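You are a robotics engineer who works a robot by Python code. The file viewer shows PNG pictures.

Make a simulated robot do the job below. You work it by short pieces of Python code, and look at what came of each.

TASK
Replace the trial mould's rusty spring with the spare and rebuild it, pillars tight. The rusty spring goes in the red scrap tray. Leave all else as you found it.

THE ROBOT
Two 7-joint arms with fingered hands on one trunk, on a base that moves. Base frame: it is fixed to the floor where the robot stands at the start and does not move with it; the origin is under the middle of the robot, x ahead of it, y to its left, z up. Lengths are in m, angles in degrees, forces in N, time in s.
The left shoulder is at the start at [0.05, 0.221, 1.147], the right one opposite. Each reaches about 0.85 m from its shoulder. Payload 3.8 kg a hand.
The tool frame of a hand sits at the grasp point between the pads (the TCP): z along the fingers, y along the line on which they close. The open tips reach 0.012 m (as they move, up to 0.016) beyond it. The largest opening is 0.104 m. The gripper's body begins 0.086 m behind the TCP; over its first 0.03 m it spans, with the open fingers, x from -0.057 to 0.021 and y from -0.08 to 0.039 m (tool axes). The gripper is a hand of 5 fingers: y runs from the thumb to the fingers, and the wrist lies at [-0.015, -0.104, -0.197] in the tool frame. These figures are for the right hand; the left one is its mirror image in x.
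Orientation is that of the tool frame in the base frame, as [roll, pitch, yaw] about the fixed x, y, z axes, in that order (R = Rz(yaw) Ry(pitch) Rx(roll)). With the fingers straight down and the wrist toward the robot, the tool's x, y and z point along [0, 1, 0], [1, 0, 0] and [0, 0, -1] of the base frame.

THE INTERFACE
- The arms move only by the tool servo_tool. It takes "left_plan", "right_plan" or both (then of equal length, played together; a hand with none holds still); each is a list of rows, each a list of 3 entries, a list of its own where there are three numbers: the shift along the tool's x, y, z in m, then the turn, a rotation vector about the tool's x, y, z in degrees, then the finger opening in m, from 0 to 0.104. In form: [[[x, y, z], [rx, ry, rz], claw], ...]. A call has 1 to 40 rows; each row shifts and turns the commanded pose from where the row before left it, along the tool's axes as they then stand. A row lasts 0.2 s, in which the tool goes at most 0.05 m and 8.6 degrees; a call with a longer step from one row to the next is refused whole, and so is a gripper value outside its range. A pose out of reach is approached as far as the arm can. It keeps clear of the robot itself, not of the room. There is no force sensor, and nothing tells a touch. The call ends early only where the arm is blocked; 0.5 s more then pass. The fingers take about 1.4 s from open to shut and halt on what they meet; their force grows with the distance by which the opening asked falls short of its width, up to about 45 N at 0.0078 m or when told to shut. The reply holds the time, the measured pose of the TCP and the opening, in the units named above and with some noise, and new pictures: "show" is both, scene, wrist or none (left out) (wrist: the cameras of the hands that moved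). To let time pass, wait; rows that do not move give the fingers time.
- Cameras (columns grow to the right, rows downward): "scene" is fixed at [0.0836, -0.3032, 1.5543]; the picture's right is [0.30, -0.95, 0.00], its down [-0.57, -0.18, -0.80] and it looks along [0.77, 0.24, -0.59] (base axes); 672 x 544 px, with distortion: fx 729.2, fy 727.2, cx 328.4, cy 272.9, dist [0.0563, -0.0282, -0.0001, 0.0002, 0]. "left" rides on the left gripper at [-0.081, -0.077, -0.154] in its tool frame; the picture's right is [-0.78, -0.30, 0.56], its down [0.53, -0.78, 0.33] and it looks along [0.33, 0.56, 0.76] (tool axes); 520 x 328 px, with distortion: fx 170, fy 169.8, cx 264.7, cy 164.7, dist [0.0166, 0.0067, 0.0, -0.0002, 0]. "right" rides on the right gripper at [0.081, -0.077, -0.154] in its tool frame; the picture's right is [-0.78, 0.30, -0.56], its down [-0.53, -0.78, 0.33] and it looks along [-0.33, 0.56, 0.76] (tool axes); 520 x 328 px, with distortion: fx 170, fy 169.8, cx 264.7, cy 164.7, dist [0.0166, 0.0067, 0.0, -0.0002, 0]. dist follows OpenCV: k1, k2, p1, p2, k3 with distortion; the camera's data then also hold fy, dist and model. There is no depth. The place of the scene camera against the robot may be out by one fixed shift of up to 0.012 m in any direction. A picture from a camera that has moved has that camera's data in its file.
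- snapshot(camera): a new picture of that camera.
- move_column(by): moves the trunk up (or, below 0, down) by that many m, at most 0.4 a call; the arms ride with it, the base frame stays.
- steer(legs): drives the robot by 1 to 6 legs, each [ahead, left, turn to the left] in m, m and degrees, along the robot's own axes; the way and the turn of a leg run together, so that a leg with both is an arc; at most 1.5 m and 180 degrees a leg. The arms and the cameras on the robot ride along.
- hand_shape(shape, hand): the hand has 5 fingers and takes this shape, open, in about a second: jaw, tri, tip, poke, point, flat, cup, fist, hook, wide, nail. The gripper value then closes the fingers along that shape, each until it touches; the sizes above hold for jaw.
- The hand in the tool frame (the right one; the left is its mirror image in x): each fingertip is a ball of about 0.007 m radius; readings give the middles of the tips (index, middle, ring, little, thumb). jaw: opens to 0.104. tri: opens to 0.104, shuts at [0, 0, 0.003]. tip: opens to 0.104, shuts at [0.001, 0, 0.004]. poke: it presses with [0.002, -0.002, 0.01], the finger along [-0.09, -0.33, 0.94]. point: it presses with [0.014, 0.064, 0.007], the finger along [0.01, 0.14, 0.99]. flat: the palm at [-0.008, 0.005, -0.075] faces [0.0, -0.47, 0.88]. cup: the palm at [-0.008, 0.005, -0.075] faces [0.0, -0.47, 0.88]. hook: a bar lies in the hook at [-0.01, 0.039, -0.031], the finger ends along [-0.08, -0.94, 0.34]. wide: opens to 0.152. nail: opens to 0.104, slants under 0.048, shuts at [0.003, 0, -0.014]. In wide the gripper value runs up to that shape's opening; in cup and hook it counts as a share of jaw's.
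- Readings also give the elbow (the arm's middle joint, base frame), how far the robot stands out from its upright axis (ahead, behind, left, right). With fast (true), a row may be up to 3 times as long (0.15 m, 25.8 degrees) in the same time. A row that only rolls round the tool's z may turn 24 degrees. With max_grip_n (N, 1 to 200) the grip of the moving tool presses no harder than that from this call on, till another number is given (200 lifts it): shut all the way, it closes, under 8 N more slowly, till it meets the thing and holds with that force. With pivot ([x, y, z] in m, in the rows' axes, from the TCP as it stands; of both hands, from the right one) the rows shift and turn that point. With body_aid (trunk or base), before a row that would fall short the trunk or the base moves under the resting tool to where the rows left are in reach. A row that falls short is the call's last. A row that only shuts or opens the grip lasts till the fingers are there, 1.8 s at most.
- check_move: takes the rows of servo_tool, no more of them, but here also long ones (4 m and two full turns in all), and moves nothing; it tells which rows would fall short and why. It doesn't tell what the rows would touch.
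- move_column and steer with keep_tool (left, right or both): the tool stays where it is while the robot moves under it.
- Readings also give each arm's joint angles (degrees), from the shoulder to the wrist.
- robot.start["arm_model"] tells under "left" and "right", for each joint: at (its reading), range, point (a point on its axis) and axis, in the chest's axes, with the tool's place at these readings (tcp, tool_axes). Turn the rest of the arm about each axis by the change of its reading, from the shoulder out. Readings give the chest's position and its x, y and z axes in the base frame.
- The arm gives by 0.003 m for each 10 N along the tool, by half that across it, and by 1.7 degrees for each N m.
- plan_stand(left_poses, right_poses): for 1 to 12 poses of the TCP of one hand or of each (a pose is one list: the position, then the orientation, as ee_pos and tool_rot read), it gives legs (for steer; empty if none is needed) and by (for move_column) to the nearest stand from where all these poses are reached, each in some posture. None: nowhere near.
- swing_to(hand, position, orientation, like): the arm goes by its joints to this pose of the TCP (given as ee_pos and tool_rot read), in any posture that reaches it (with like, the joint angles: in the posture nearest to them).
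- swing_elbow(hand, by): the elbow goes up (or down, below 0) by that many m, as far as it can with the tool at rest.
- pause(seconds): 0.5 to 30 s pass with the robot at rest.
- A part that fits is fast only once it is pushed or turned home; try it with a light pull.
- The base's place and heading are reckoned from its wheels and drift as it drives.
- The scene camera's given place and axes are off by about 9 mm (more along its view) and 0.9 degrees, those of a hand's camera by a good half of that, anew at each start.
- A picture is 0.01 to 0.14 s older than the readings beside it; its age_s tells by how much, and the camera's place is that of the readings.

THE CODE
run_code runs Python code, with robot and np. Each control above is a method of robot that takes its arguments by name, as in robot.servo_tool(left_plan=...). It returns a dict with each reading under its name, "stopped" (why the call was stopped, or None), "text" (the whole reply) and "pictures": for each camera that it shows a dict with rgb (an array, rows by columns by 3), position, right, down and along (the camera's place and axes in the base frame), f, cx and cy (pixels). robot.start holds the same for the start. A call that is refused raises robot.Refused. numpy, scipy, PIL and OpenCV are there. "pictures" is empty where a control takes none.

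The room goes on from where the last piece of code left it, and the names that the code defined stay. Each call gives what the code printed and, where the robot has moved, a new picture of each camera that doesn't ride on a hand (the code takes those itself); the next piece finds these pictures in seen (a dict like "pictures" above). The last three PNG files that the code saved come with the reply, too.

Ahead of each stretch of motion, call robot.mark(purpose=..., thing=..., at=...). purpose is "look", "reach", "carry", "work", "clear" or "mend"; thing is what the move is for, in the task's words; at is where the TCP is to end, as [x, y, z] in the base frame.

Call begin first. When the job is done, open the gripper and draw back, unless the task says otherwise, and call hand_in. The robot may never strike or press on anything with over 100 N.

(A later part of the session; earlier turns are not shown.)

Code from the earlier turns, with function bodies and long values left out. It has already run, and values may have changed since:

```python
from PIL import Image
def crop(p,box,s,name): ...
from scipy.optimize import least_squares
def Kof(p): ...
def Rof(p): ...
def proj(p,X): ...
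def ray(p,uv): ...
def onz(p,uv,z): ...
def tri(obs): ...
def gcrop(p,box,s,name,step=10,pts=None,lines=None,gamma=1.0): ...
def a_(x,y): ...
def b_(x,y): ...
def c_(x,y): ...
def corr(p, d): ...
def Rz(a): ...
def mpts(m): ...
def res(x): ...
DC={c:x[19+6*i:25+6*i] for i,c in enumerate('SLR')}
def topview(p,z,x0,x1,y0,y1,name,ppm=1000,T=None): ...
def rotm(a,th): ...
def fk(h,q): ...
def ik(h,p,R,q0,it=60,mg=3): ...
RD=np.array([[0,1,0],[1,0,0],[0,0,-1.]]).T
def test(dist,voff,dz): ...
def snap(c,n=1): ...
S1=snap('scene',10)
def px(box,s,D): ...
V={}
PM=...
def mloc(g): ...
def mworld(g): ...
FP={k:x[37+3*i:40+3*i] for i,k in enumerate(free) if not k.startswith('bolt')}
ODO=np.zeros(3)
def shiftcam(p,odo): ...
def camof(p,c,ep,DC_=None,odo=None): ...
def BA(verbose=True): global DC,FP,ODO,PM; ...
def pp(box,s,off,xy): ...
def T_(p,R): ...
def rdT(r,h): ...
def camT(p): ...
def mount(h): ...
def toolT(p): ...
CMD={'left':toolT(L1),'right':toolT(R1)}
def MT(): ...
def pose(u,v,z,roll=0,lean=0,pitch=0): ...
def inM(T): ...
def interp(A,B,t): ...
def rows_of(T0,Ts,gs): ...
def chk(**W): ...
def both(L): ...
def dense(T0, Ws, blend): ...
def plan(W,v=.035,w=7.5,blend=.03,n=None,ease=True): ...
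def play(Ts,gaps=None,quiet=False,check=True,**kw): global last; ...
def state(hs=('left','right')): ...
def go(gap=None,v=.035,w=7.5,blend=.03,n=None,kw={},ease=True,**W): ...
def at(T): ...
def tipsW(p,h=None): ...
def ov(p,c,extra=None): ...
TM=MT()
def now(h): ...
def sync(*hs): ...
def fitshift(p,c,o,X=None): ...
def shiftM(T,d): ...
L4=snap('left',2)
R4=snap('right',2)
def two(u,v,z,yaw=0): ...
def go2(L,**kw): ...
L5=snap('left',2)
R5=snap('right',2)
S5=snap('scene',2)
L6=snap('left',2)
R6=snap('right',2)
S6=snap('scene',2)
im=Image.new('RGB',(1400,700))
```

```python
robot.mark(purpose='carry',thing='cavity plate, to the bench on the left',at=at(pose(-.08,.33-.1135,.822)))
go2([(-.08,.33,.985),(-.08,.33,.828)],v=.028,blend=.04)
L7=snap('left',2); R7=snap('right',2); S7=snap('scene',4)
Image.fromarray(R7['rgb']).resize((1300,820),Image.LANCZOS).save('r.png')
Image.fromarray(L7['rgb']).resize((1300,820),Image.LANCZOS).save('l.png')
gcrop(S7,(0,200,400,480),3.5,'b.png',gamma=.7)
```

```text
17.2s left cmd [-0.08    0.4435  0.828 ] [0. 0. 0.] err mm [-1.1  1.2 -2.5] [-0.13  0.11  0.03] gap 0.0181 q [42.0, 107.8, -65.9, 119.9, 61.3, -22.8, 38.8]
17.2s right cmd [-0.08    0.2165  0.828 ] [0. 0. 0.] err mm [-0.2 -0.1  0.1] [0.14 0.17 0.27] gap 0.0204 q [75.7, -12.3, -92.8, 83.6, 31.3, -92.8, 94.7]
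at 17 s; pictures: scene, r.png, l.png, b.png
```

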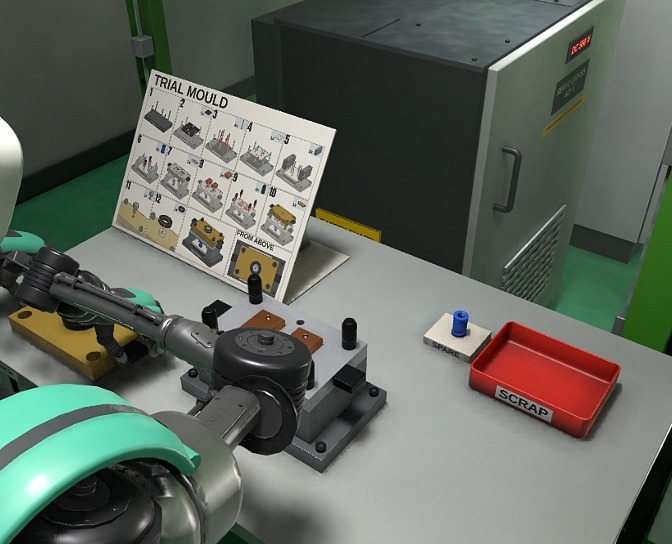

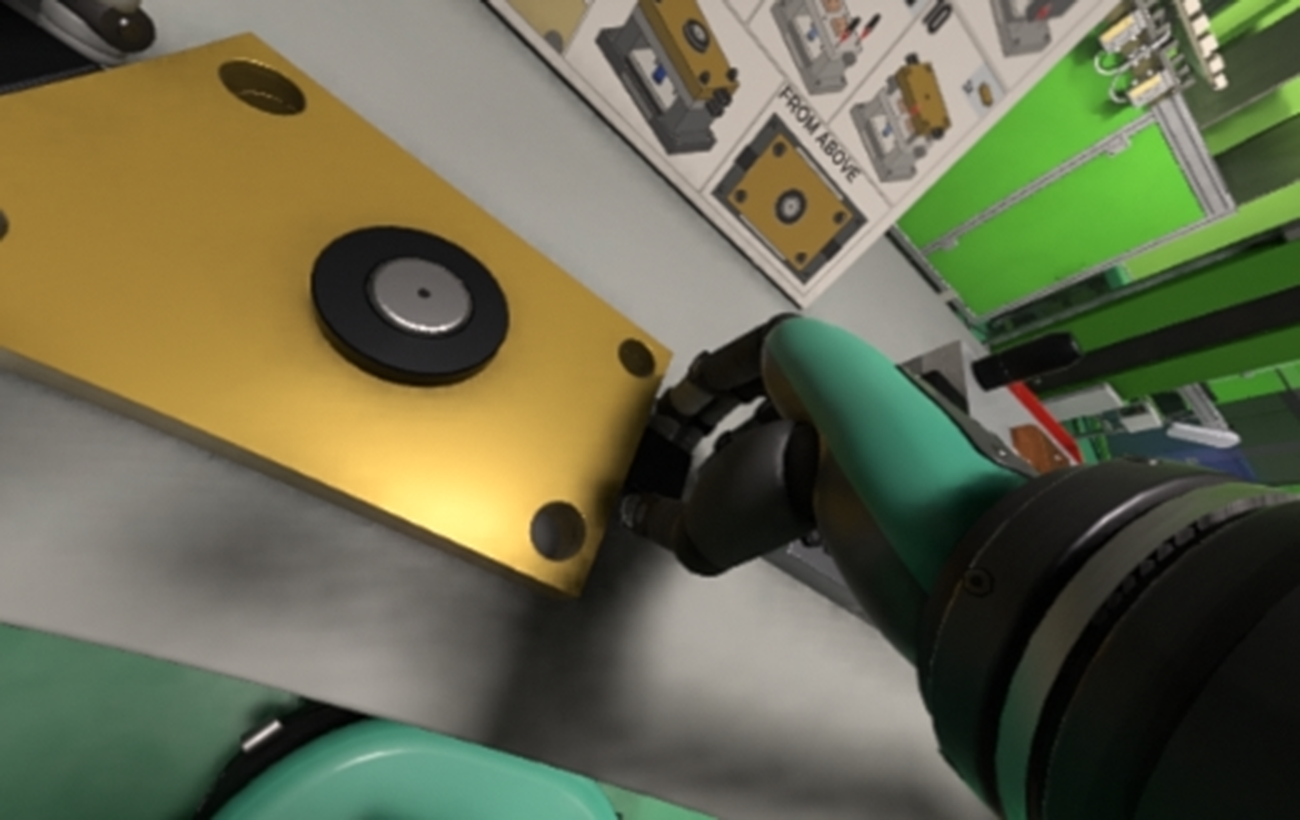

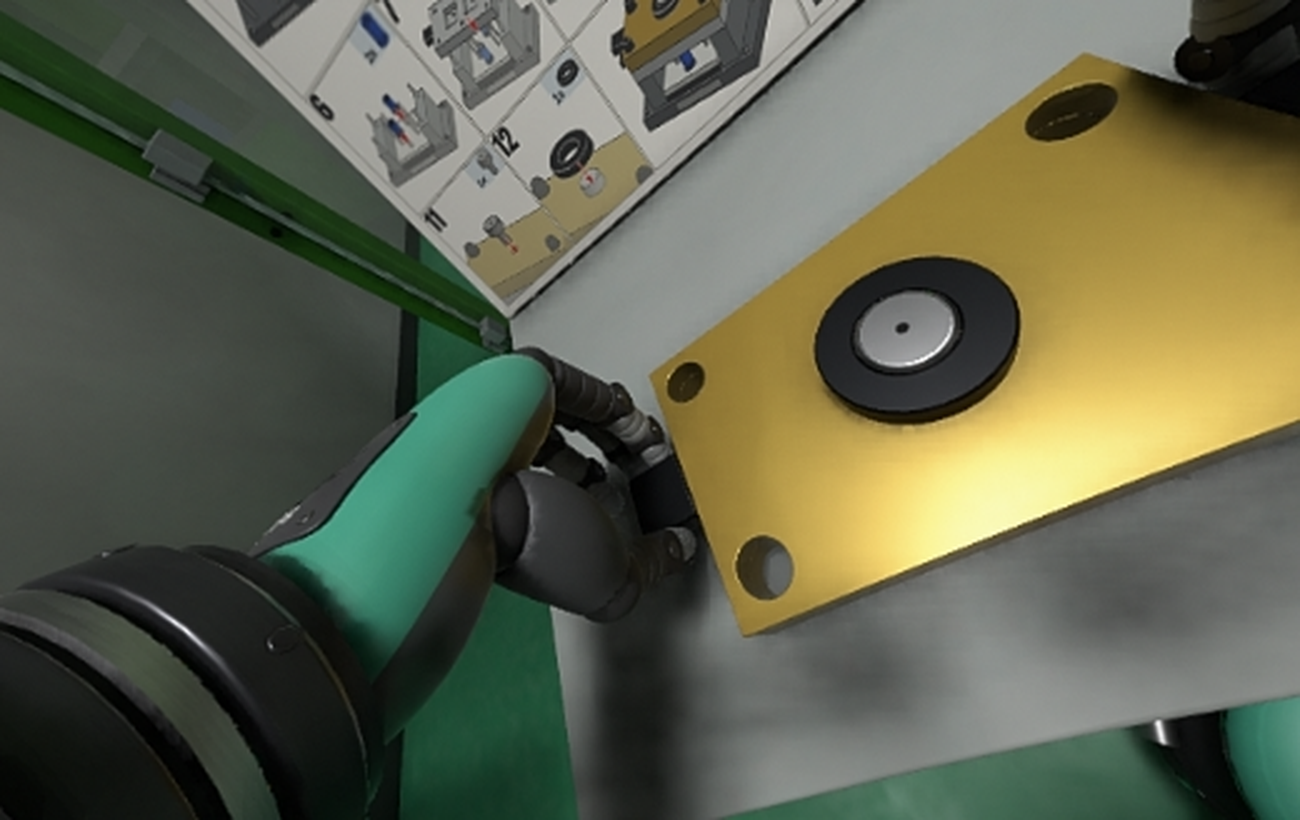

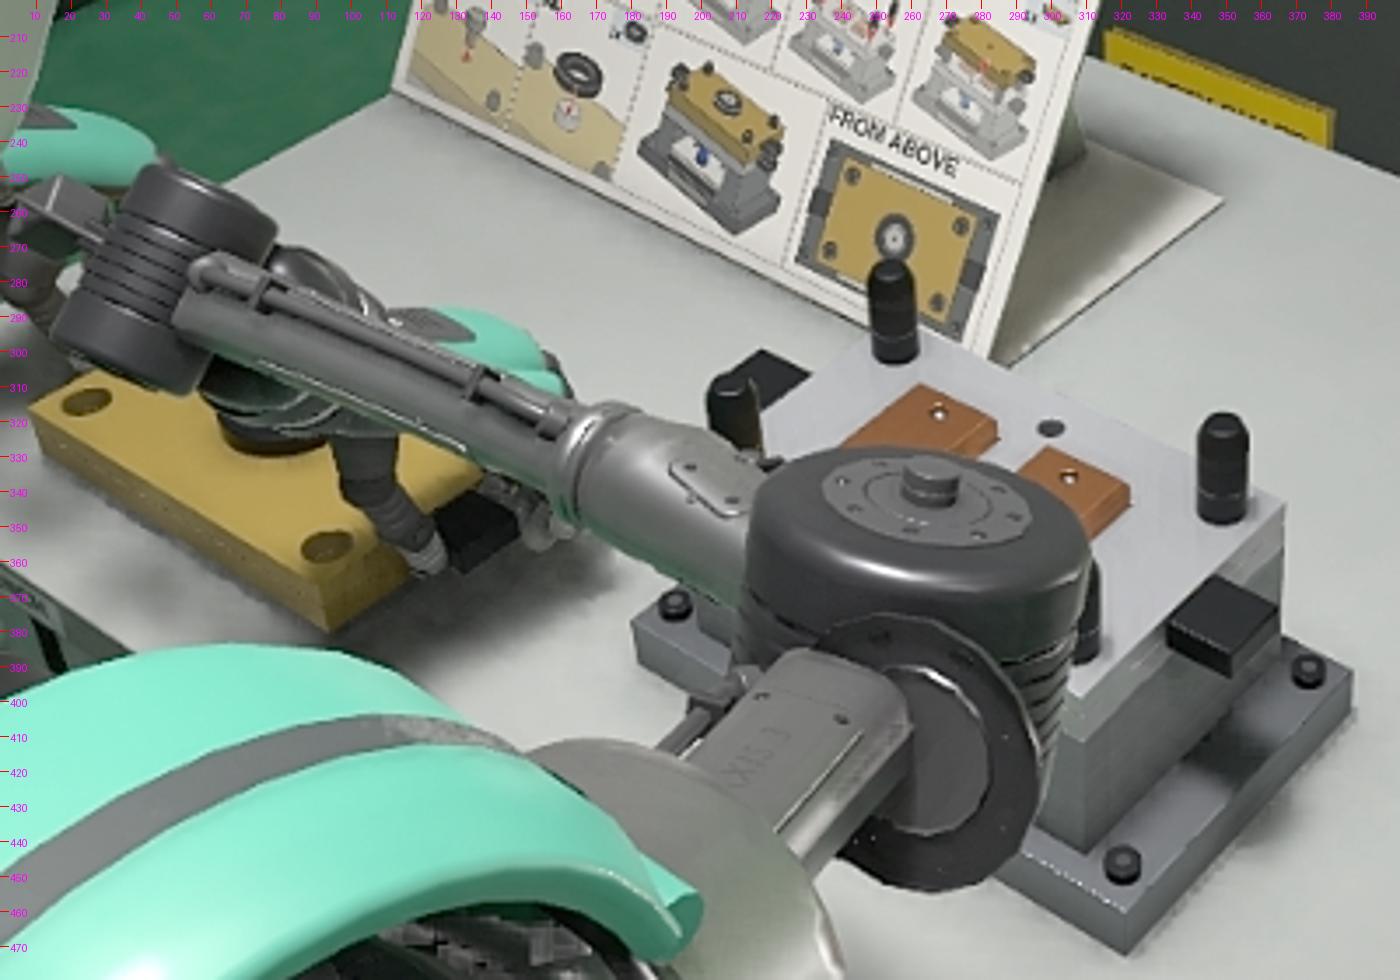

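```python
go(v=.003,left=pose(-.08,.4435,.8215),right=pose(-.08,.2165,.8205))
print(last['left_elbow'],last['right_elbow'])
L8=snap('left',2); R8=snap('right',2); S8=snap('scene',2)
im=Image.new('RGB',(1400,700))
im.paste(gcrop(S7,(0,290,140,400),5,None,gamma=.6),(0,0)); im.paste(gcrop(S8,(0,290,140,400),5,None,gamma=.6),(700,0)); im.save('a.png')
SC=camof(S1,'S',0)
for uv in((329/3.5-.5,200+632/3.5-.5),): print(inM(T_(onz(SC,uv,.8006),RD)))
```

```text
18.5s left cmd [-0.08    0.4435  0.8215] [0. 0. 0.] err mm [-1.3  0.7 -0.1] [-0.03 -0.21  0.12] gap 0.0182 q [42.1, 107.1, -66.6, 119.5, 59.1, -22.4, 40.4]
18.5s right cmd [-0.08    0.2165  0.8205] [0. 0. 0.] err mm [-0.5  0.   1. ] [ 0.09 -0.1   0.21] gap 0.0208 q [75.1, -12.5, -93.4, 82.8, 30.5, -92.2, 95.0]
[0.471, 0.6119, 1.2019] [0.5313, -0.0815, 1.0361]
[-0.1363  0.2394  0.8006  0.      0.     18.2064]
at 19 s; pictures: scene, a.png
```

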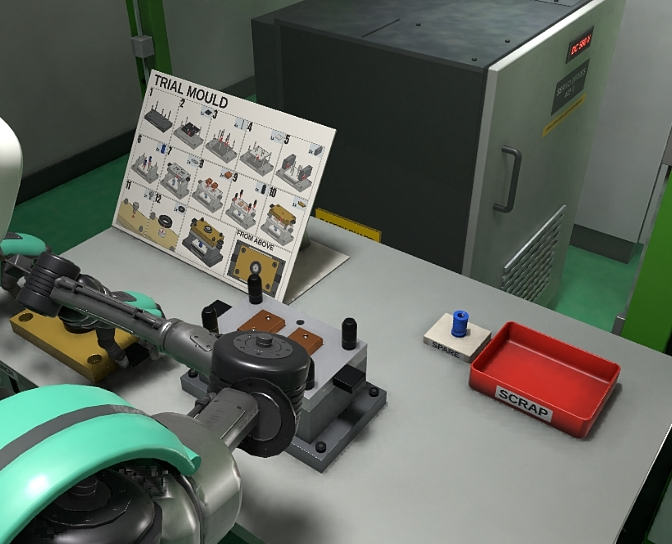

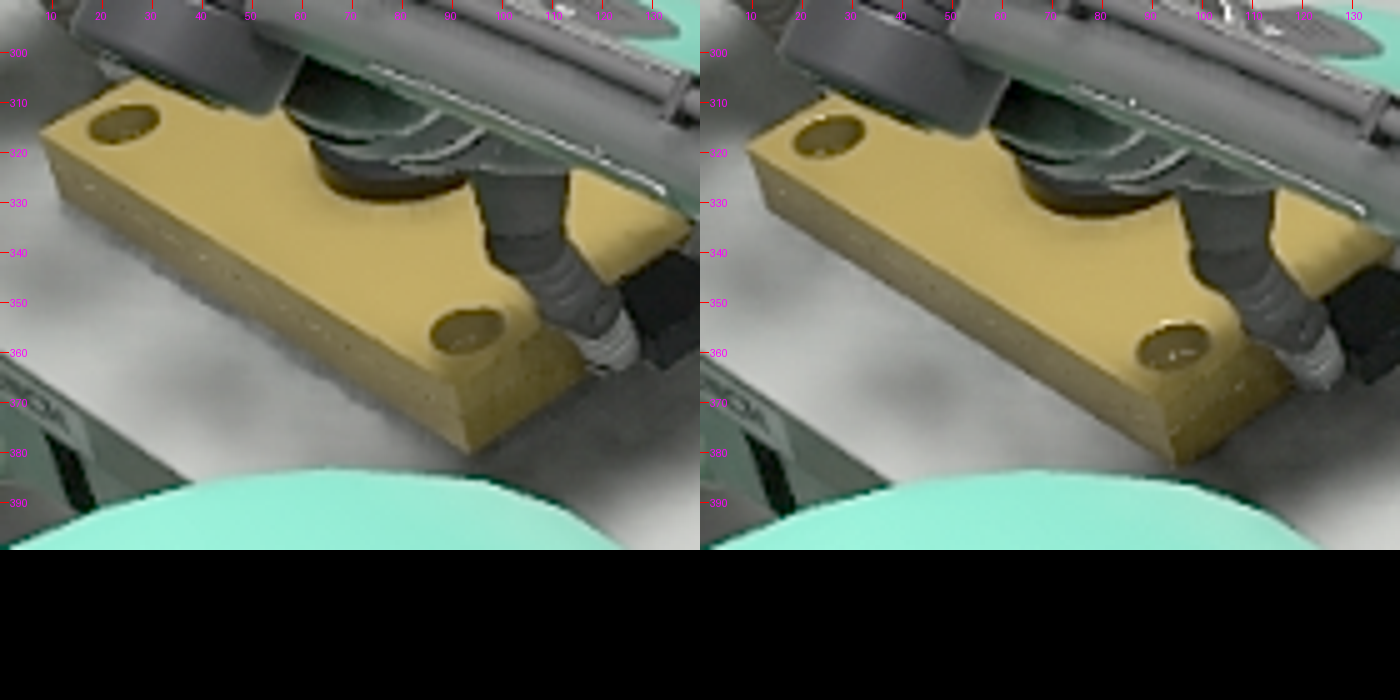

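```python
CAVPARK={h:CMD[h].copy() for h in CMD}
robot.mark(purpose='clear',thing='cavity plate',at=at(pose(-.08,.2165,.87)))
play({h:[CMD[h]] for h in CMD},dict(left=.05,right=.05))
L9=snap('left',3); R9=snap('right',3)
def ppose(h,u,v,z,roll):
    # hand pose that has a round part's axis at (u,v) between thumb, index and middle finger
    return pose(u,v,z,roll)@T_([-AX[h][0],-AX[h][1],0],np.eye(3))
AX={'left':np.array([.0015,0.]),'right':np.array([-.0015,0.])}
W=dict(left=[pose(-.08,.4435,.90),pose(-.07,.38,1.0,-25),ppose('left',-.045,.12,1.0,-130),ppose('left',-.045,.081,.972,-150)],
       right=[pose(-.08,.2165,.90),pose(-.08,.20,1.01),pose(-.03,-.20,1.01),pose(-.02,-.26,.99)])
Ts=plan(W,v=.04,w=8,blend=.05); print(len(Ts['left']))
print(np.round([inM(a)[:3] for a in Ts['right']],3).tolist())
robot.mark(purpose='reach',thing='front left pillar',at=at(pose(-.045,.081,.9325)))
play(Ts,dict(left=.042,right=.042))
print(last['text'])
S10=snap('scene',4); L10=snap('left',4); R10=snap('right',4)
Image.fromarray(R10['rgb']).resize((1300,820),Image.LANCZOS).save('r.png')
Image.fromarray(L10['rgb']).resize((1300,820),Image.LANCZOS).save('l.png')
gcrop(S10,(150,220,420,440),5,'b.png',gamma=.7)
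```

```text
20.8s left cmd [-0.08    0.4435  0.8215] [0. 0. 0.] err mm [-0.4  1.6 -1.6] [-0.03  0.02 -0.05] gap 0.0504 q [41.8, 106.7, -66.5, 119.1, 59.7, -22.5, 39.7]
20.8s right cmd [-0.08    0.2165  0.8205] [0. 0. 0.] err mm [-1.8 -0.5 -0.3] [0.25 0.03 0.2 ] gap 0.0502 q [74.9, -12.6, -93.5, 82.4, 30.5, -91.9, 95.0]
22
[[-0.08, 0.216, 0.84], [-0.08, 0.216, 0.88], [-0.08, 0.213, 0.919], [-0.08, 0.209, 0.952], [-0.08, 0.202, 0.981], [-0.078, 0.189, 0.998], [-0.077, 0.173, 1.007], [-0.074, 0.154, 1.01], [-0.071, 0.124, 1.01], [-0.066, 0.091, 1.01], [-0.062, 0.057, 1.01], [-0.058, 0.024, 1.01], [-0.054, -0.009, 1.01], [-0.05, -0.043, 1.01], [-0.046, -0.076, 1.01], [-0.041, -0.109, 1.01], [-0.037, -0.143, 1.01], [-0.033, -0.175, 1.01], [-0.03, -0.2, 1.008], [-0.026, -0.225, 1.002], [-0.022, -0.248, 0.994], [-0.02, -0.26, 0.99]]
25.6s left cmd [-0.0458  0.0823  0.972 ] [   0.    0. -150.] err mm [-0.6  1.1 -0.4] [ 0.29 -0.11  0.06] gap 0.0405 q [83.2, 31.8, -66.0, 85.8, 114.4, -107.2, -88.8]
25.6s right cmd [-0.02 -0.26  0.99] [0. 0. 0.] err mm [-0.3 -0.5 -2.5] [0.24 0.07 0.15] gap 0.0411 q [99.4, 79.9, -84.3, 128.9, 66.5, -71.0, 51.9]
time_s: 25.6
left_ee_pos: [0.7265, 0.0799, 0.9712]
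left_tool_rot: [180.0, -0.3, -78.1]
left_finger_gap: 0.0405
left_shape: jaw
left_fingertips: [[-0.0055, 0.0278, 0.0047], [0.0113, 0.028, 0.004], [0.0271, 0.0278, 0.0003], [0.0426, 0.0308, -0.0121], [-0.0002, -0.0287, 0.0027]]
left_joint angles: [83.2, 31.8, -66.0, 85.8, 114.4, -107.2, -88.8]
left_elbow: [0.6873, 0.3761, 1.0904]
right_ee_pos: [0.6433, -0.2554, 0.9885]
right_tool_rot: [-180.0, -0.2, 72.1]
right_finger_gap: 0.0411
right_shape: jaw
right_fingertips: [[0.0061, 0.0286, 0.0033], [-0.0113, 0.0274, 0.0036], [-0.0266, 0.0293, 0.001], [-0.043, 0.0315, -0.0122], [0.0001, -0.0285, 0.0028]]
right_joint angles: [99.4, 79.9, -84.3, 128.9, 66.5, -71.0, 51.9]
right_elbow: [0.2437, -0.3782, 1.1518]
left joints allow a turn about the tool's z of: [90.0, -270.0]
right joints allow a turn about the tool's z of: [140.0, -210.0]
trunk travel left (down, up): [-0.225, 0.231]
robot x, y, heading: [0.2789, 0.1417, -19.0]
stands out: [0.599, 0.344, 0.43, 0.571]
chest position: [0.2939, 0.1362, 1.1534]
chest axes: [[0.9369, -0.3205, -0.1399], [0.3237, 0.9462, -0.0001], [0.1324, -0.0452, 0.9902]]
at 26 s; pictures: scene, r.png, l.png, b.png
```

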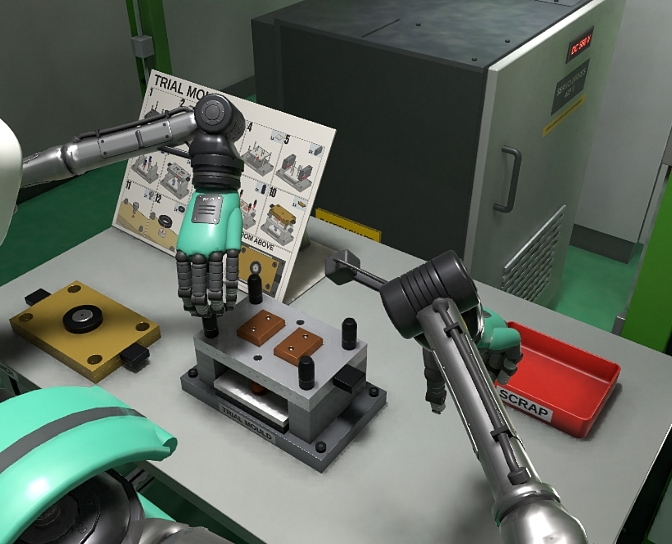

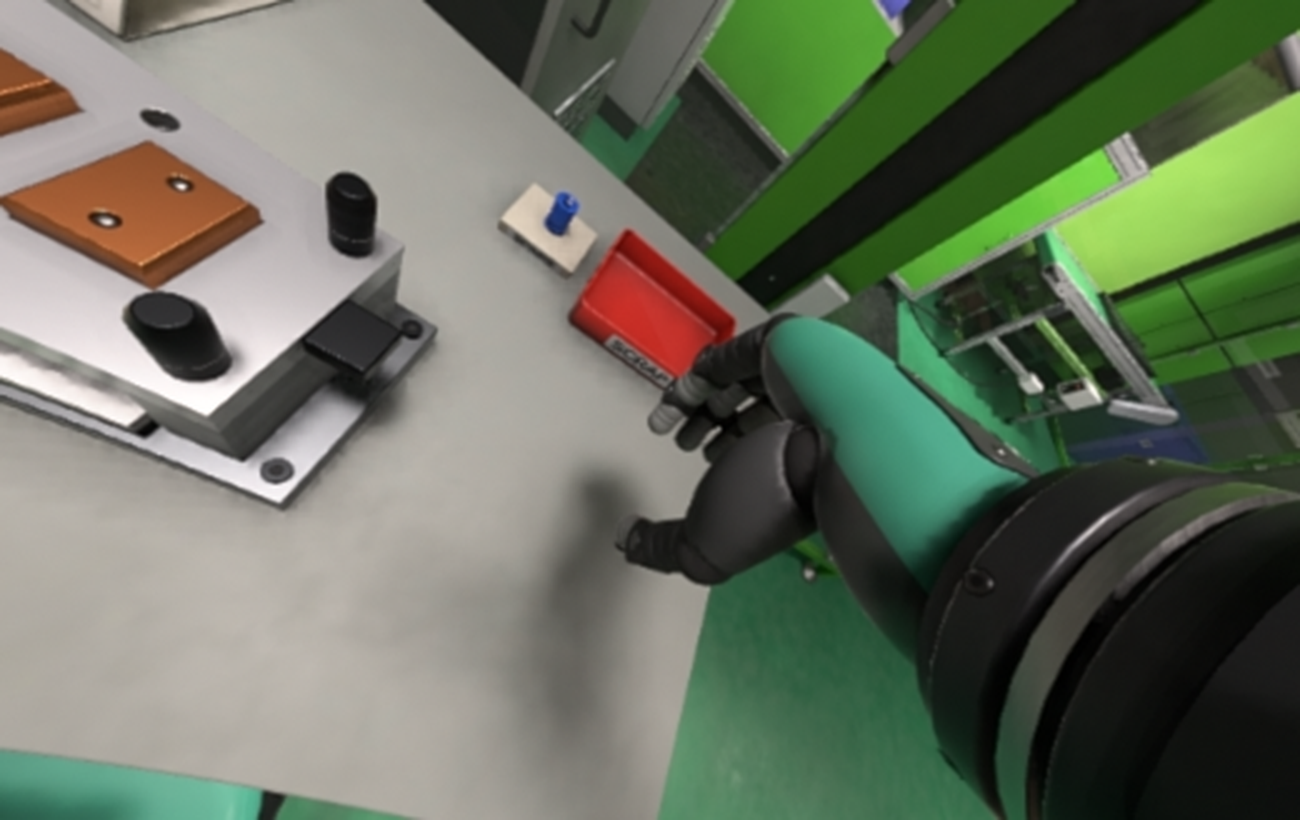

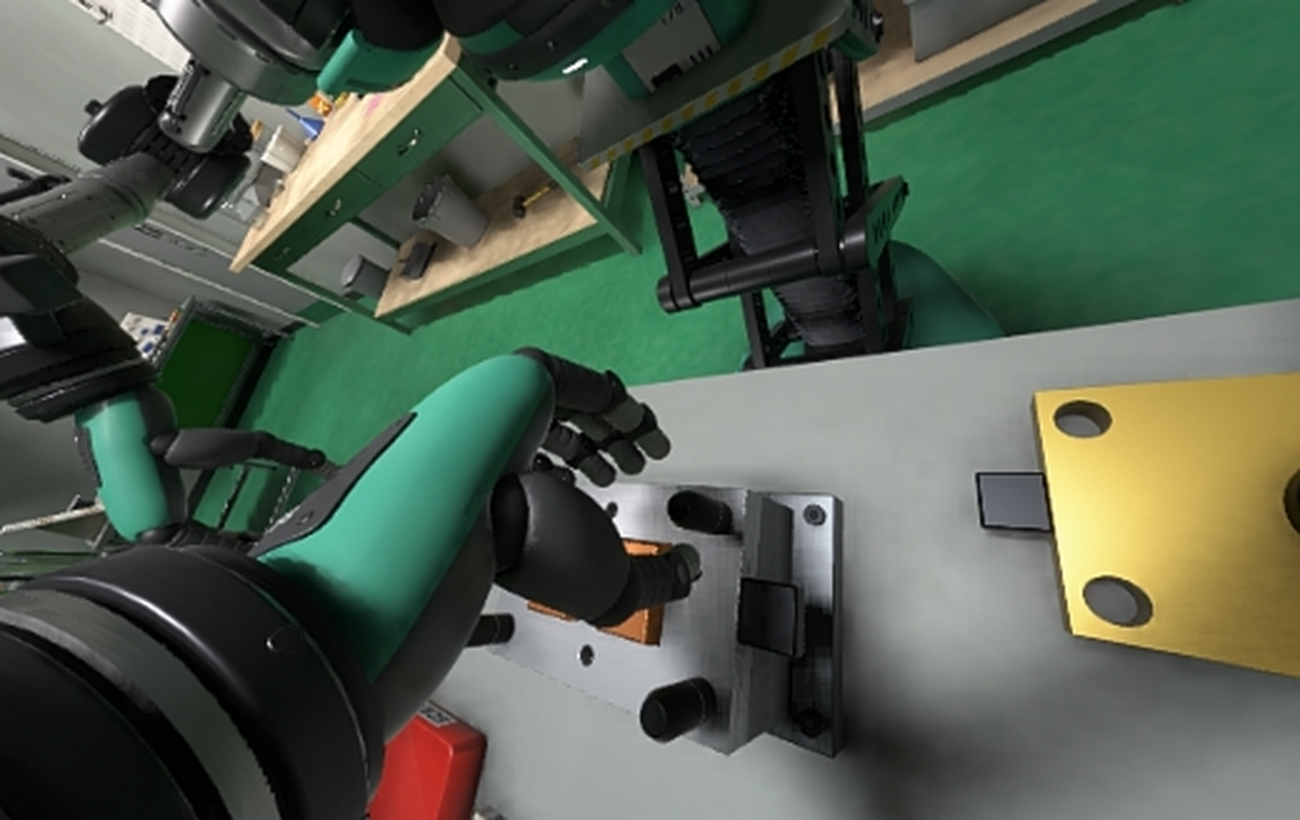

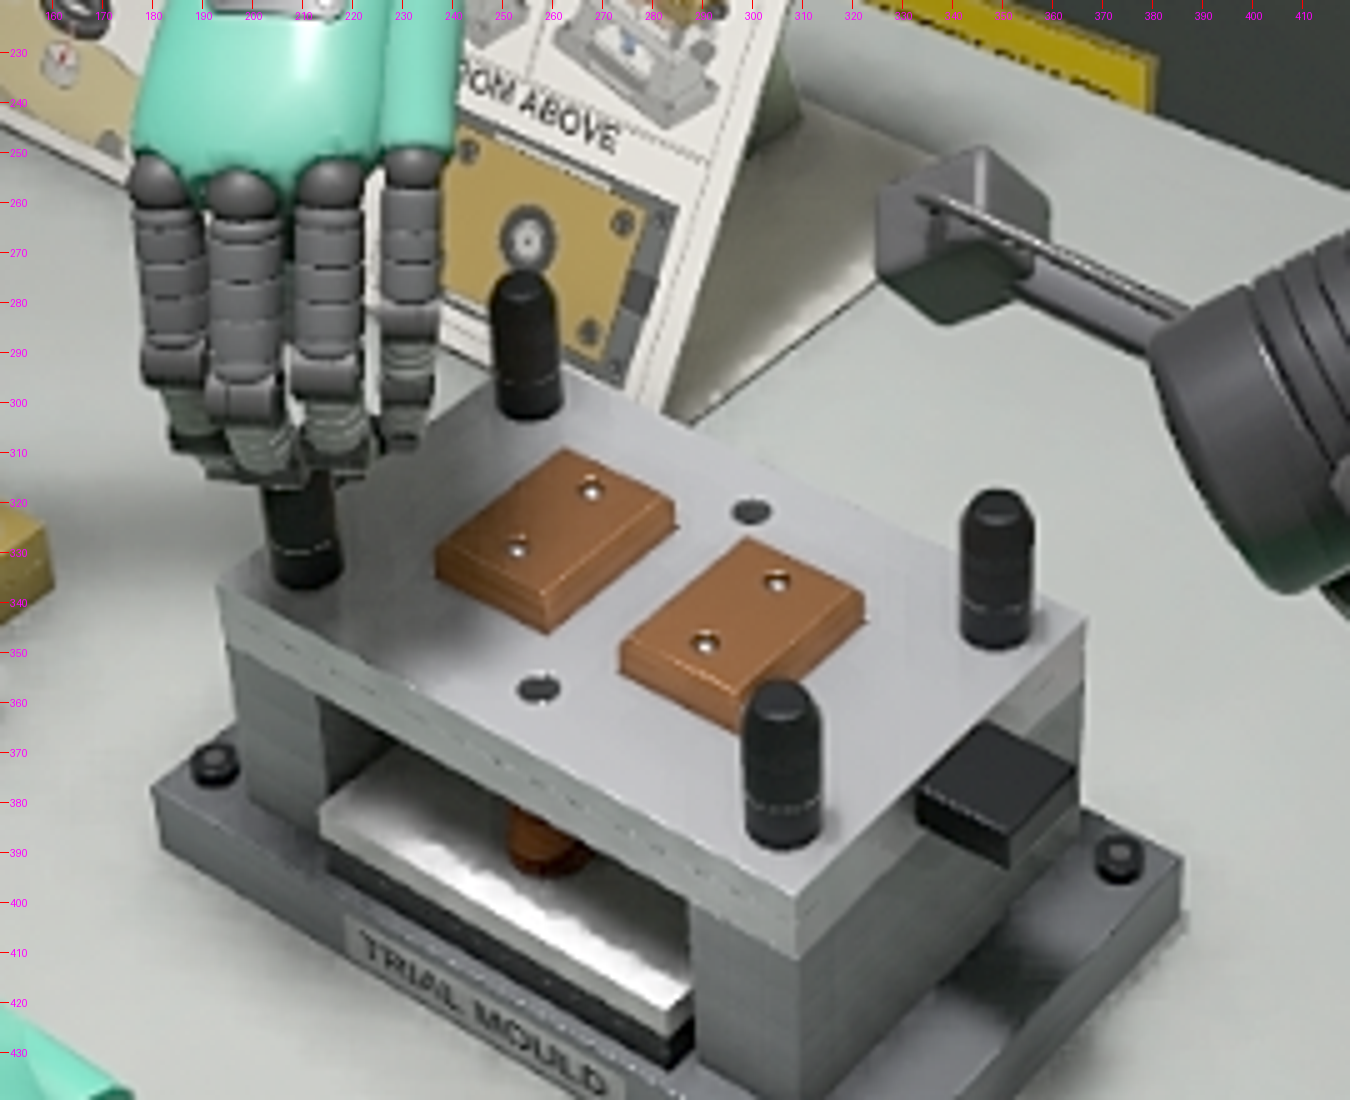

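```python
gcrop(L10,(180,150,350,310),7,'a.png',gamma=.55,pts=ov(L10,'L'))
gcrop(R10,(0,30,200,210),7,'b.png',gamma=.6,pts=ov(R10,'R'))
gcrop(S10,(230,260,380,420),8,'c.png',gamma=.5,pts=ov(S10,'S'))
```

```text
at 26 s; pictures: a.png, b.png, c.png
```

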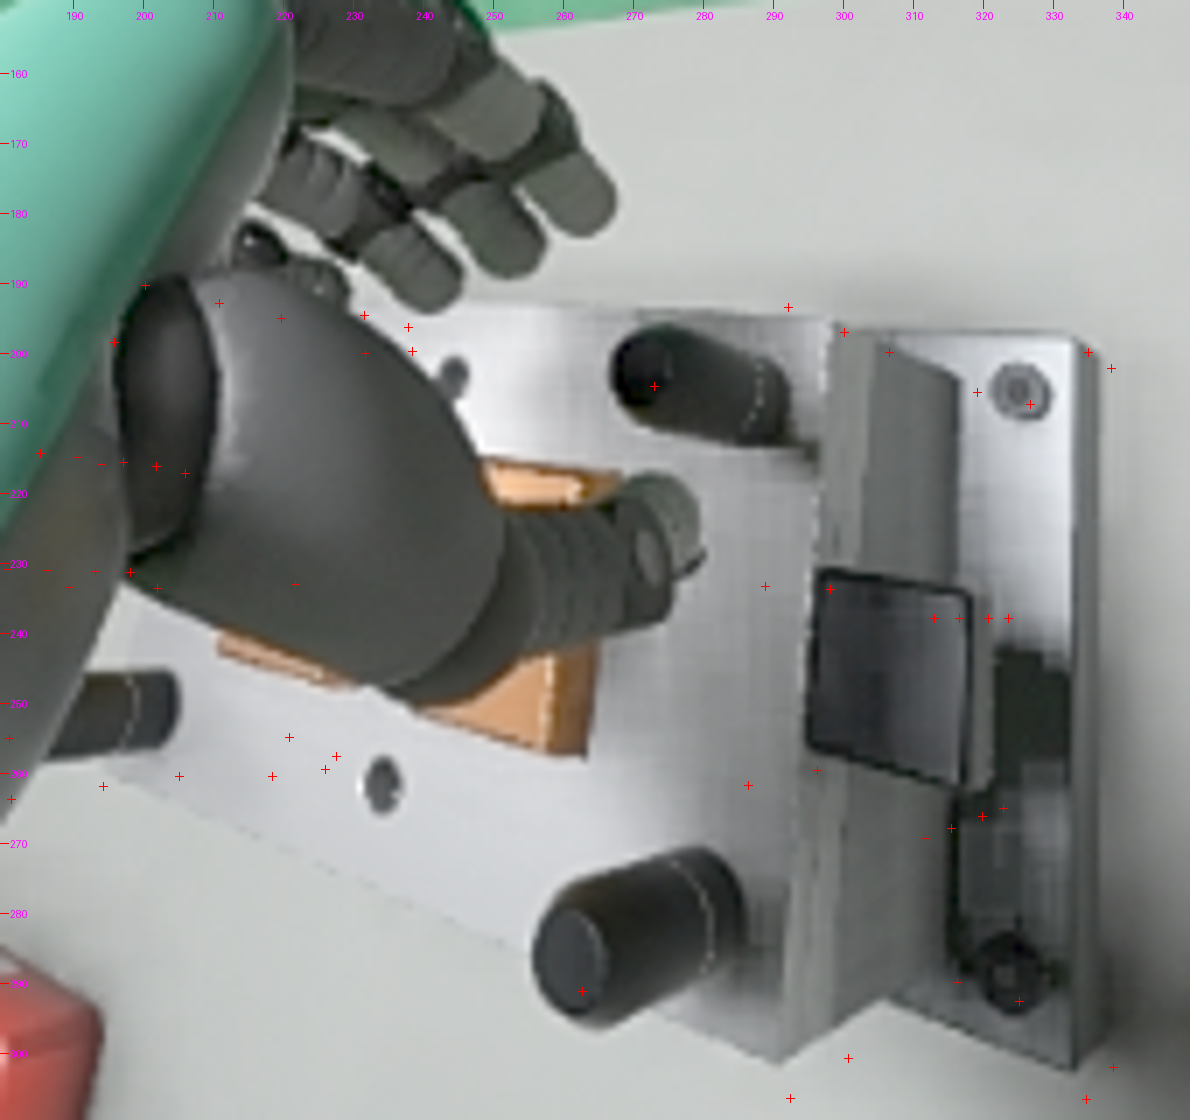

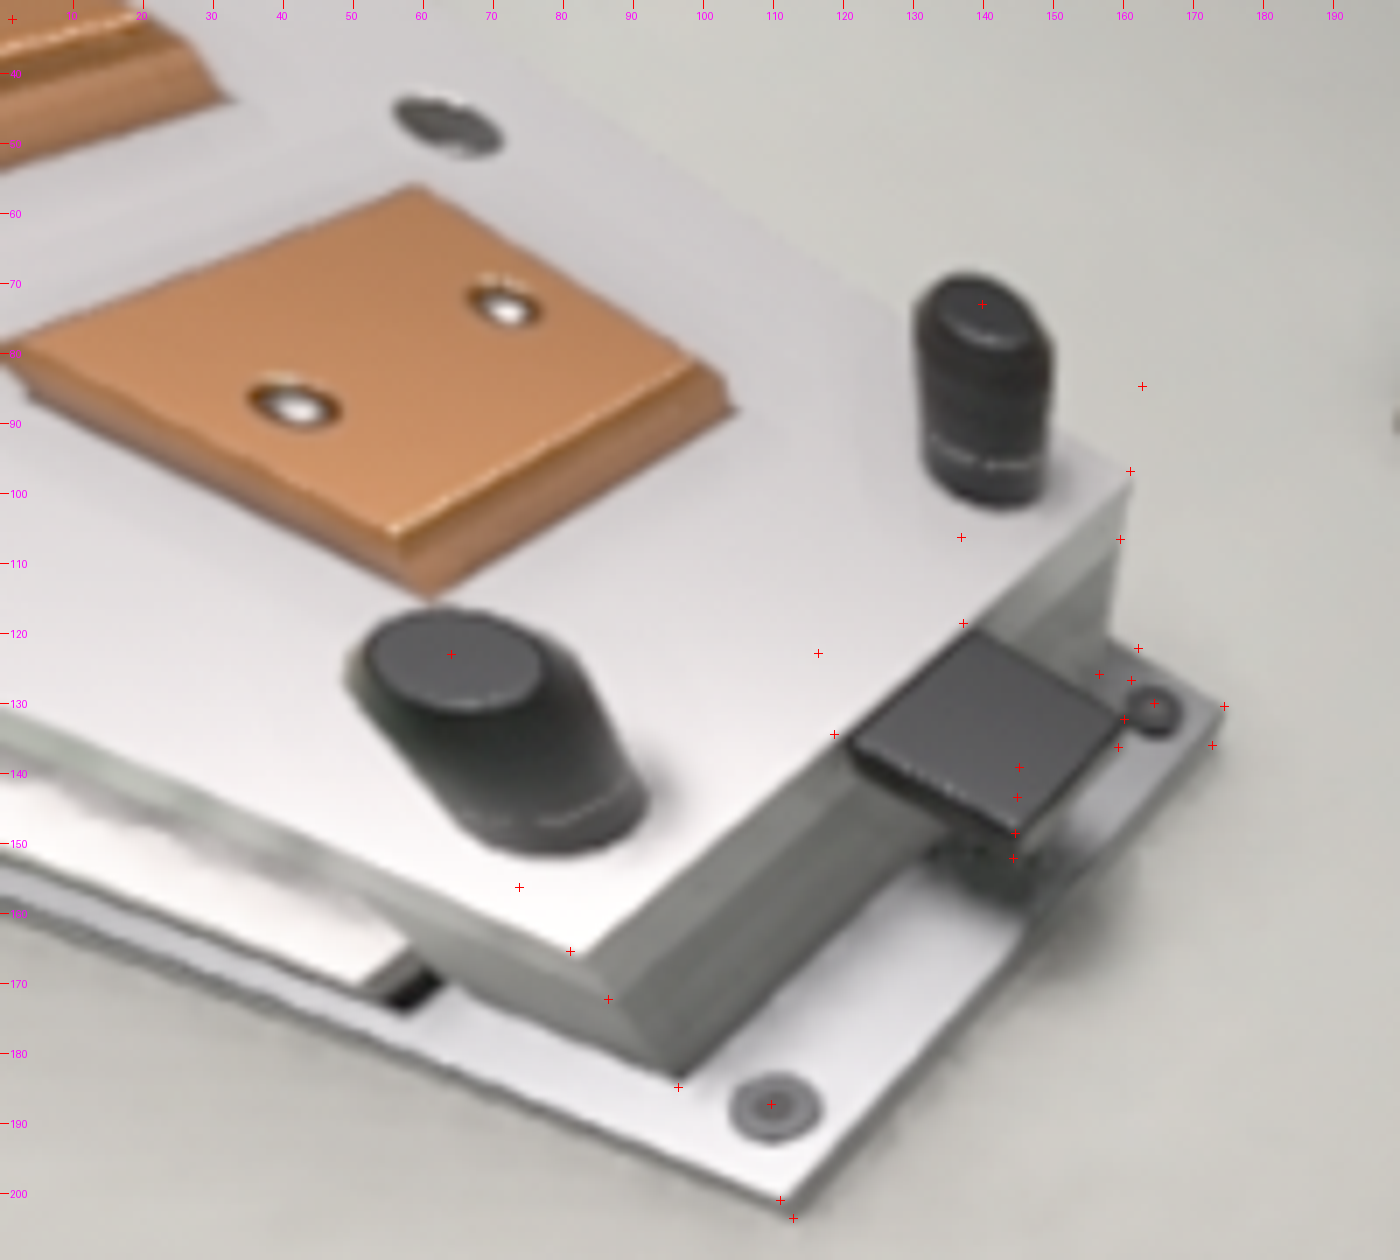

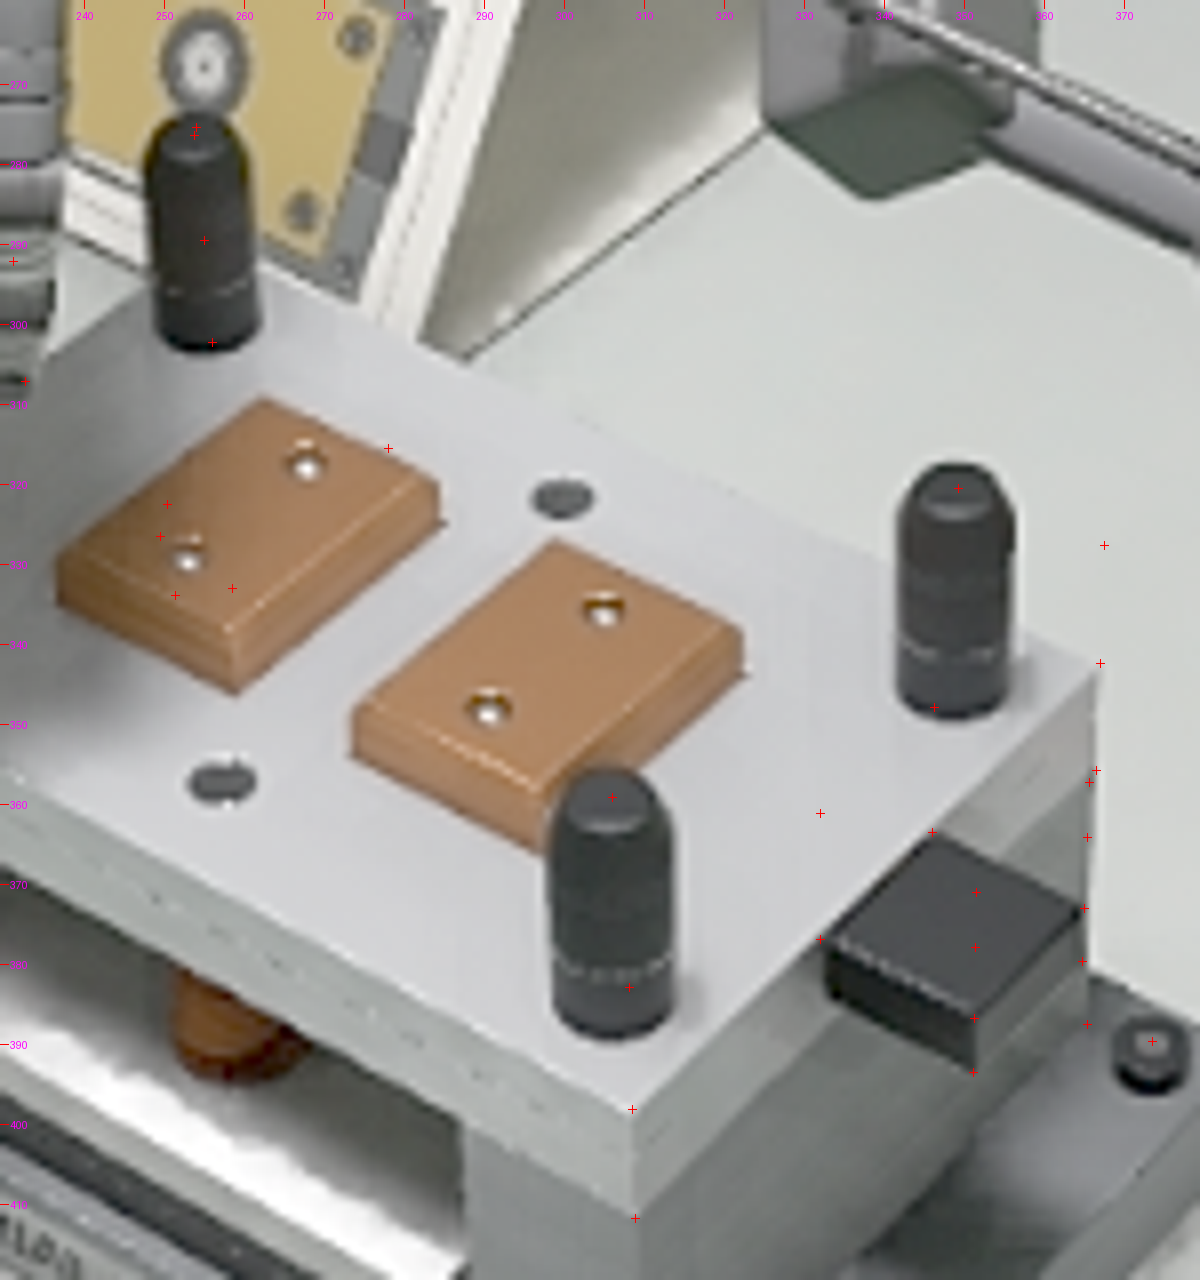

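```python
V['L10']=dict(p=L10,c='L',ep=1,s=.35,o=px((180,150),7,dict(pFL=(643,368),pBL=(570,958),coreFL=(832,320),coreBL=(778,1066),baseFLt=(1074,338),baseBLt=(1074,1073),boltFL=(1018,388),boltBL=(1007,974),clugL_F=(974,590),clugL_B=(970,788),clugL_Fi=(816,566),clugL_Bi=(805,748))))
V['R10']=dict(p=R10,c='R',ep=1,s=.35,o=px((0,30),7,dict(pFR=(453,659),pBR=(981,312),coreFR=(584,961),coreBR=(1134,480),baseFRt=(783,1205),baseBRt=(1227,710),boltFR=(774,1106),boltBR=(1155,707),clugR_F=(1017,838),clugR_B=(1127,720))))
for v in V.values():
    for k in ('spFR','lugR_Fi','clugR_Fi'): v['o'].pop(k,None)
V['S']['o'].update(px((230,260),8,dict(coreBR=(1097,670),coreFR=(632,1109),clugR_B=(1084,912))))
V['L0']['o'].pop('lugL_F')
tl_=tipsW(L10); V['L10']['fix']=[(tl_[i],pp((180,150),7,(0,0),xy),.8) for i,xy in((0,(582,202)),(1,(509,242)),(2,(428,277)))]
import inspect
def BA(verbose=True,sp=.0006,sr=.1):
    global PM,FP,DC,ODO,EV
    pk=list(PM); fk_=list(FP); n=len(pk); vk=[k for k in V if V[k]['c']!='S']
    def unpack(x):
        g=dict(zip(pk,x[:n])); d={c:x[n+6*i:n+6+6*i] for i,c in enumerate('SLR')}; odo=x[n+18:n+21]
        fp={k:x[n+21+3*i:n+24+3*i] for i,k in enumerate(fk_)}; e=x[n+21+3*len(fk_):].reshape(-1,6)
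        return g,d,odo,fp,dict(zip(vk,e))
    def res(x,rep=False):
        g,d,odo,fp,e=unpack(x); X=mworld(g); X.update(fp); r=[]
        for k,v in V.items():
            q0=q=camof(v['p'],v['c'],v['ep'],d,odo)
            if k in e: q=corr(q,e[k]); r+=list(e[k][:3]/sp)+list(e[k][3:]/np.radians(sr))
            ks=list(v['o']); err=proj(q,np.array([X[j] for j in ks]))-np.array([v['o'][j] for j in ks])
            r+=list(err.ravel()/v['s']); fe=[]
            for Xw,uv,sg in v.get('fix',[]):
                ee=proj(q0,Xw)[0]-uv; r+=list(ee/sg); fe.append(np.round(ee,1).tolist())
            if rep: print(k,'rms %.2f'%err.std(),{j:np.round(ee,1).tolist() for j,ee in zip(ks,err) if np.abs(ee).max()>.9},np.round(e[k][:3]*1000,1) if k in e else '',fe)
        r+=list(d['S'][:3]/.009)+list(d['S'][3:]/np.radians(.6))
        for c in 'LR': r+=list(d[c][:3]/.0035)+list(d[c][3:]/np.radians(.35))
        r+=list(odo/[.01,.01,1]); r.append((X['standBR'][2]-g['z0']-.001)/.002)
        r+=[(X[k][2]-X['blockBL'][2])/.0005 for k in('blockFL','blockFR','blockBR')]
        return np.array(r)
    x0=np.r_[[PM[k] for k in pk],DC['S'],DC['L'],DC['R'],ODO,np.concatenate([FP[k] for k in fk_]),np.zeros(6*len(vk))]
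    s=least_squares(res,x0,x_scale='jac',loss='soft_l1',f_scale=2,max_nfev=25)
    PM,DC,ODO,FP,EV=unpack(s.x); sd=np.sqrt(np.diag(np.linalg.inv(s.jac.T@s.jac)))
    if verbose:
        res(s.x,True); print({k:(round(float(PM[k]),4),round(float(sd[i]),4)) for i,k in enumerate(pk)})
        for c in 'SLR': print(c,DC[c][:3],np.degrees(DC[c][3:]))
        print({k:(np.linalg.inv(MT())@np.r_[v,1])[:3] for k,v in FP.items()})
BA(); print(np.linalg.inv(TM)@MT())
```

```text
R0 rms 0.50 {'pBL': [1.0, 1.1], 'cavFLb': [-1.0, -0.3], 'baseFLb': [-0.4, 1.2], 'blockFL': [0.6, -1.0]} [ 0.4  0.2 -0.5] []
L0 rms 0.46 {'pFL': [-0.9, -0.8], 'pFR': [-1.1, -0.2], 'pBR': [-1.5, 0.1]} [-0.5 -0.2  0.1] []
S rms 0.29 {'coreFRb': [0.1, 1.0]}  [[0.0, -0.3], [-0.0, 0.8], [0.7, -0.5], [-0.3, 1.2], [-0.8, 0.1], [1.1, 0.2], [0.7, -0.1], [0.2, 0.1], [0.5, 0.2], [0.4, -0.8], [0.5, -0.8], [-0.5, -1.3]]
R1 rms 0.37 {} [-0.6 -0.6  0.1] [[1.9, -3.8], [-1.1, 1.4], [-1.7, 0.3], [-0.7, 0.7]]
L1 rms 0.34 {} [ 0.6 -0.6  0.4] [[-1.1, -4.2], [0.2, 0.4], [-0.8, -2.5], [1.6, -0.8]]
R2 rms 0.38 {'pBR': [1.0, 0.3]} [0.4 0.6 0.3] [[-0.2, 0.2], [0.0, 0.5], [-0.2, 0.2]]
L2 rms 0.26 {} [ 0.2  0.5 -0.5] [[-0.2, -1.0], [-0.1, 0.9], [0.1, -0.2]]
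L10 rms 0.25 {} [ 0.1  0.4 -0.2] [[-0.1, -0.4], [-0.4, 0.3], [0.1, 0.8]]
R10 rms 0.33 {'coreFR': [-1.0, -0.5]} [ 0.  -0.4 -0.2] []
{'cx': (0.7419, 0.0004), 'cy': (-0.0152, 0.0003), 'yaw': (-18.1515, 0.106), 'zt': (0.9332, 0.0006), 'hx': (0.0625, 0.0002), 'hy': (0.0974, 0.0002), 'tc': (0.0258, 0.0004), 'tk': (0.0231, 0.0006), 'px': (0.0448, 0.0001), 'py': (0.0807, 0.0002), 'zp': (0.949, 0.0006), 'zs': (0.9477, 0.0006), 'bx': (0.074, 0.0002), 'by': (0.1236, 0.0003), 'zb': (0.8251, 0.0008), 'z0': (0.8025, 0.0009), 'lx': (0.0152, 0.0001), 'ly': (0.1267, 0.0002), 'zl': (0.9326, 0.0006), 'lt': (0.0116, 0.0005), 'zl2': (0.9063, 0.0007), 'ox': (0.0598, 0.0002), 'oy': (0.1123, 0.0003), 'zo': (0.8325, 0.0008)}
S [ 0.0027  0.0168 -0.0044] [ 0.565  -1.1557 -0.5336]
L [ 0.0011 -0.0069 -0.0045] [-0.6606 -0.0642 -0.2739]
R [ 0.0008  0.006  -0.0073] [-0.4447  0.3557 -0.1182]
{'spare': array([ 0.2501, -0.1399,  0.8524]), 'blockFL': array([ 0.2151, -0.0996,  0.8146]), 'blockBL': array([ 0.2842, -0.0998,  0.8148]), 'blockFR': array([ 0.2144, -0.1781,  0.8152]), 'blockBR': array([ 0.2847, -0.1777,  0.8148]), 'standBR': array([0.3345, 0.1217, 0.8036])}
[[ 1.     -0.001   0.     -0.0018]
 [ 0.001   1.      0.     -0.0008]
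 [ 0.      0.      1.      0.    ]
 [ 0.      0.      0.      1.    ]]
at 26 s; pictures: none, as the robot has not moved
```

```python
CMD['left']=shiftM(CMD['left'],(-.0007,.0011,-.0011)); CMD['right']=shiftM(CMD['right'],(-.0009,-.0004,-.0009))
CAVPARK['left']=shiftM(CAVPARK['left'],(-.0007,.0011,-.0011)); CAVPARK['right']=shiftM(CAVPARK['right'],(-.0009,-.0004,-.0009))
TM=MT()
PIL={'FL':(-.0448,.0807),'BL':(.0448,.0807),'FR':(-.0448,-.0807),'BR':(.0448,-.0807)}
ZG=.9335
go(left=ppose('left',*PIL['FL'],ZG,-150),v=.015,gap=.036)
La=snap('left',2)
play(dict(left=[CMD['left']]),dict(left=0),max_grip_n=45); print(last['left_fingertips'])
Lb=snap('left',2); Sb=snap('scene',3)
def twist(h,uv,z0,z1,a0,a1,step=8.4,**kw):
    n=int(np.ceil(abs(a1-a0)/step)); t=np.arange(1,n+1)/n
    return play({h:[ppose(h,*uv,z0+(z1-z0)*s,a0+(a1-a0)*s) for s in t]},**kw)
im=Image.new('RGB',(1400,700))
im.paste(gcrop(La,(220,150,320,250),7,None,gamma=.5),(0,0)); im.paste(gcrop(Lb,(220,150,320,250),7,None,gamma=.5),(700,0)); im.save('a.png')
```

```text
26.8s left cmd [-0.0456  0.082   0.9335] [   0.    0. -150.] err mm [ 0.8  0.  -0.1] [ 0.15 -0.2   0.06] gap 0.0346 q [82.4, 32.5, -70.9, 85.7, 113.5, -102.9, -92.1]
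28.7s left cmd [-0.0456  0.082   0.9335] [   0.    0. -150.] err mm [ 3.5  0.4 -0.5] [ 0.36 -0.25  0.2 ] gap 0.0084 q [82.4, 32.5, -70.8, 85.3, 113.5, -102.9, -92.3]
[[-0.0067, 0.0154, 0.0041], [0.0139, 0.0092, 0.0026], [0.0265, 0.0079, -0.0007], [0.0434, 0.0106, -0.0121], [-0.0015, -0.0102, 0.002]]
at 29 s; pictures: scene, a.png
```

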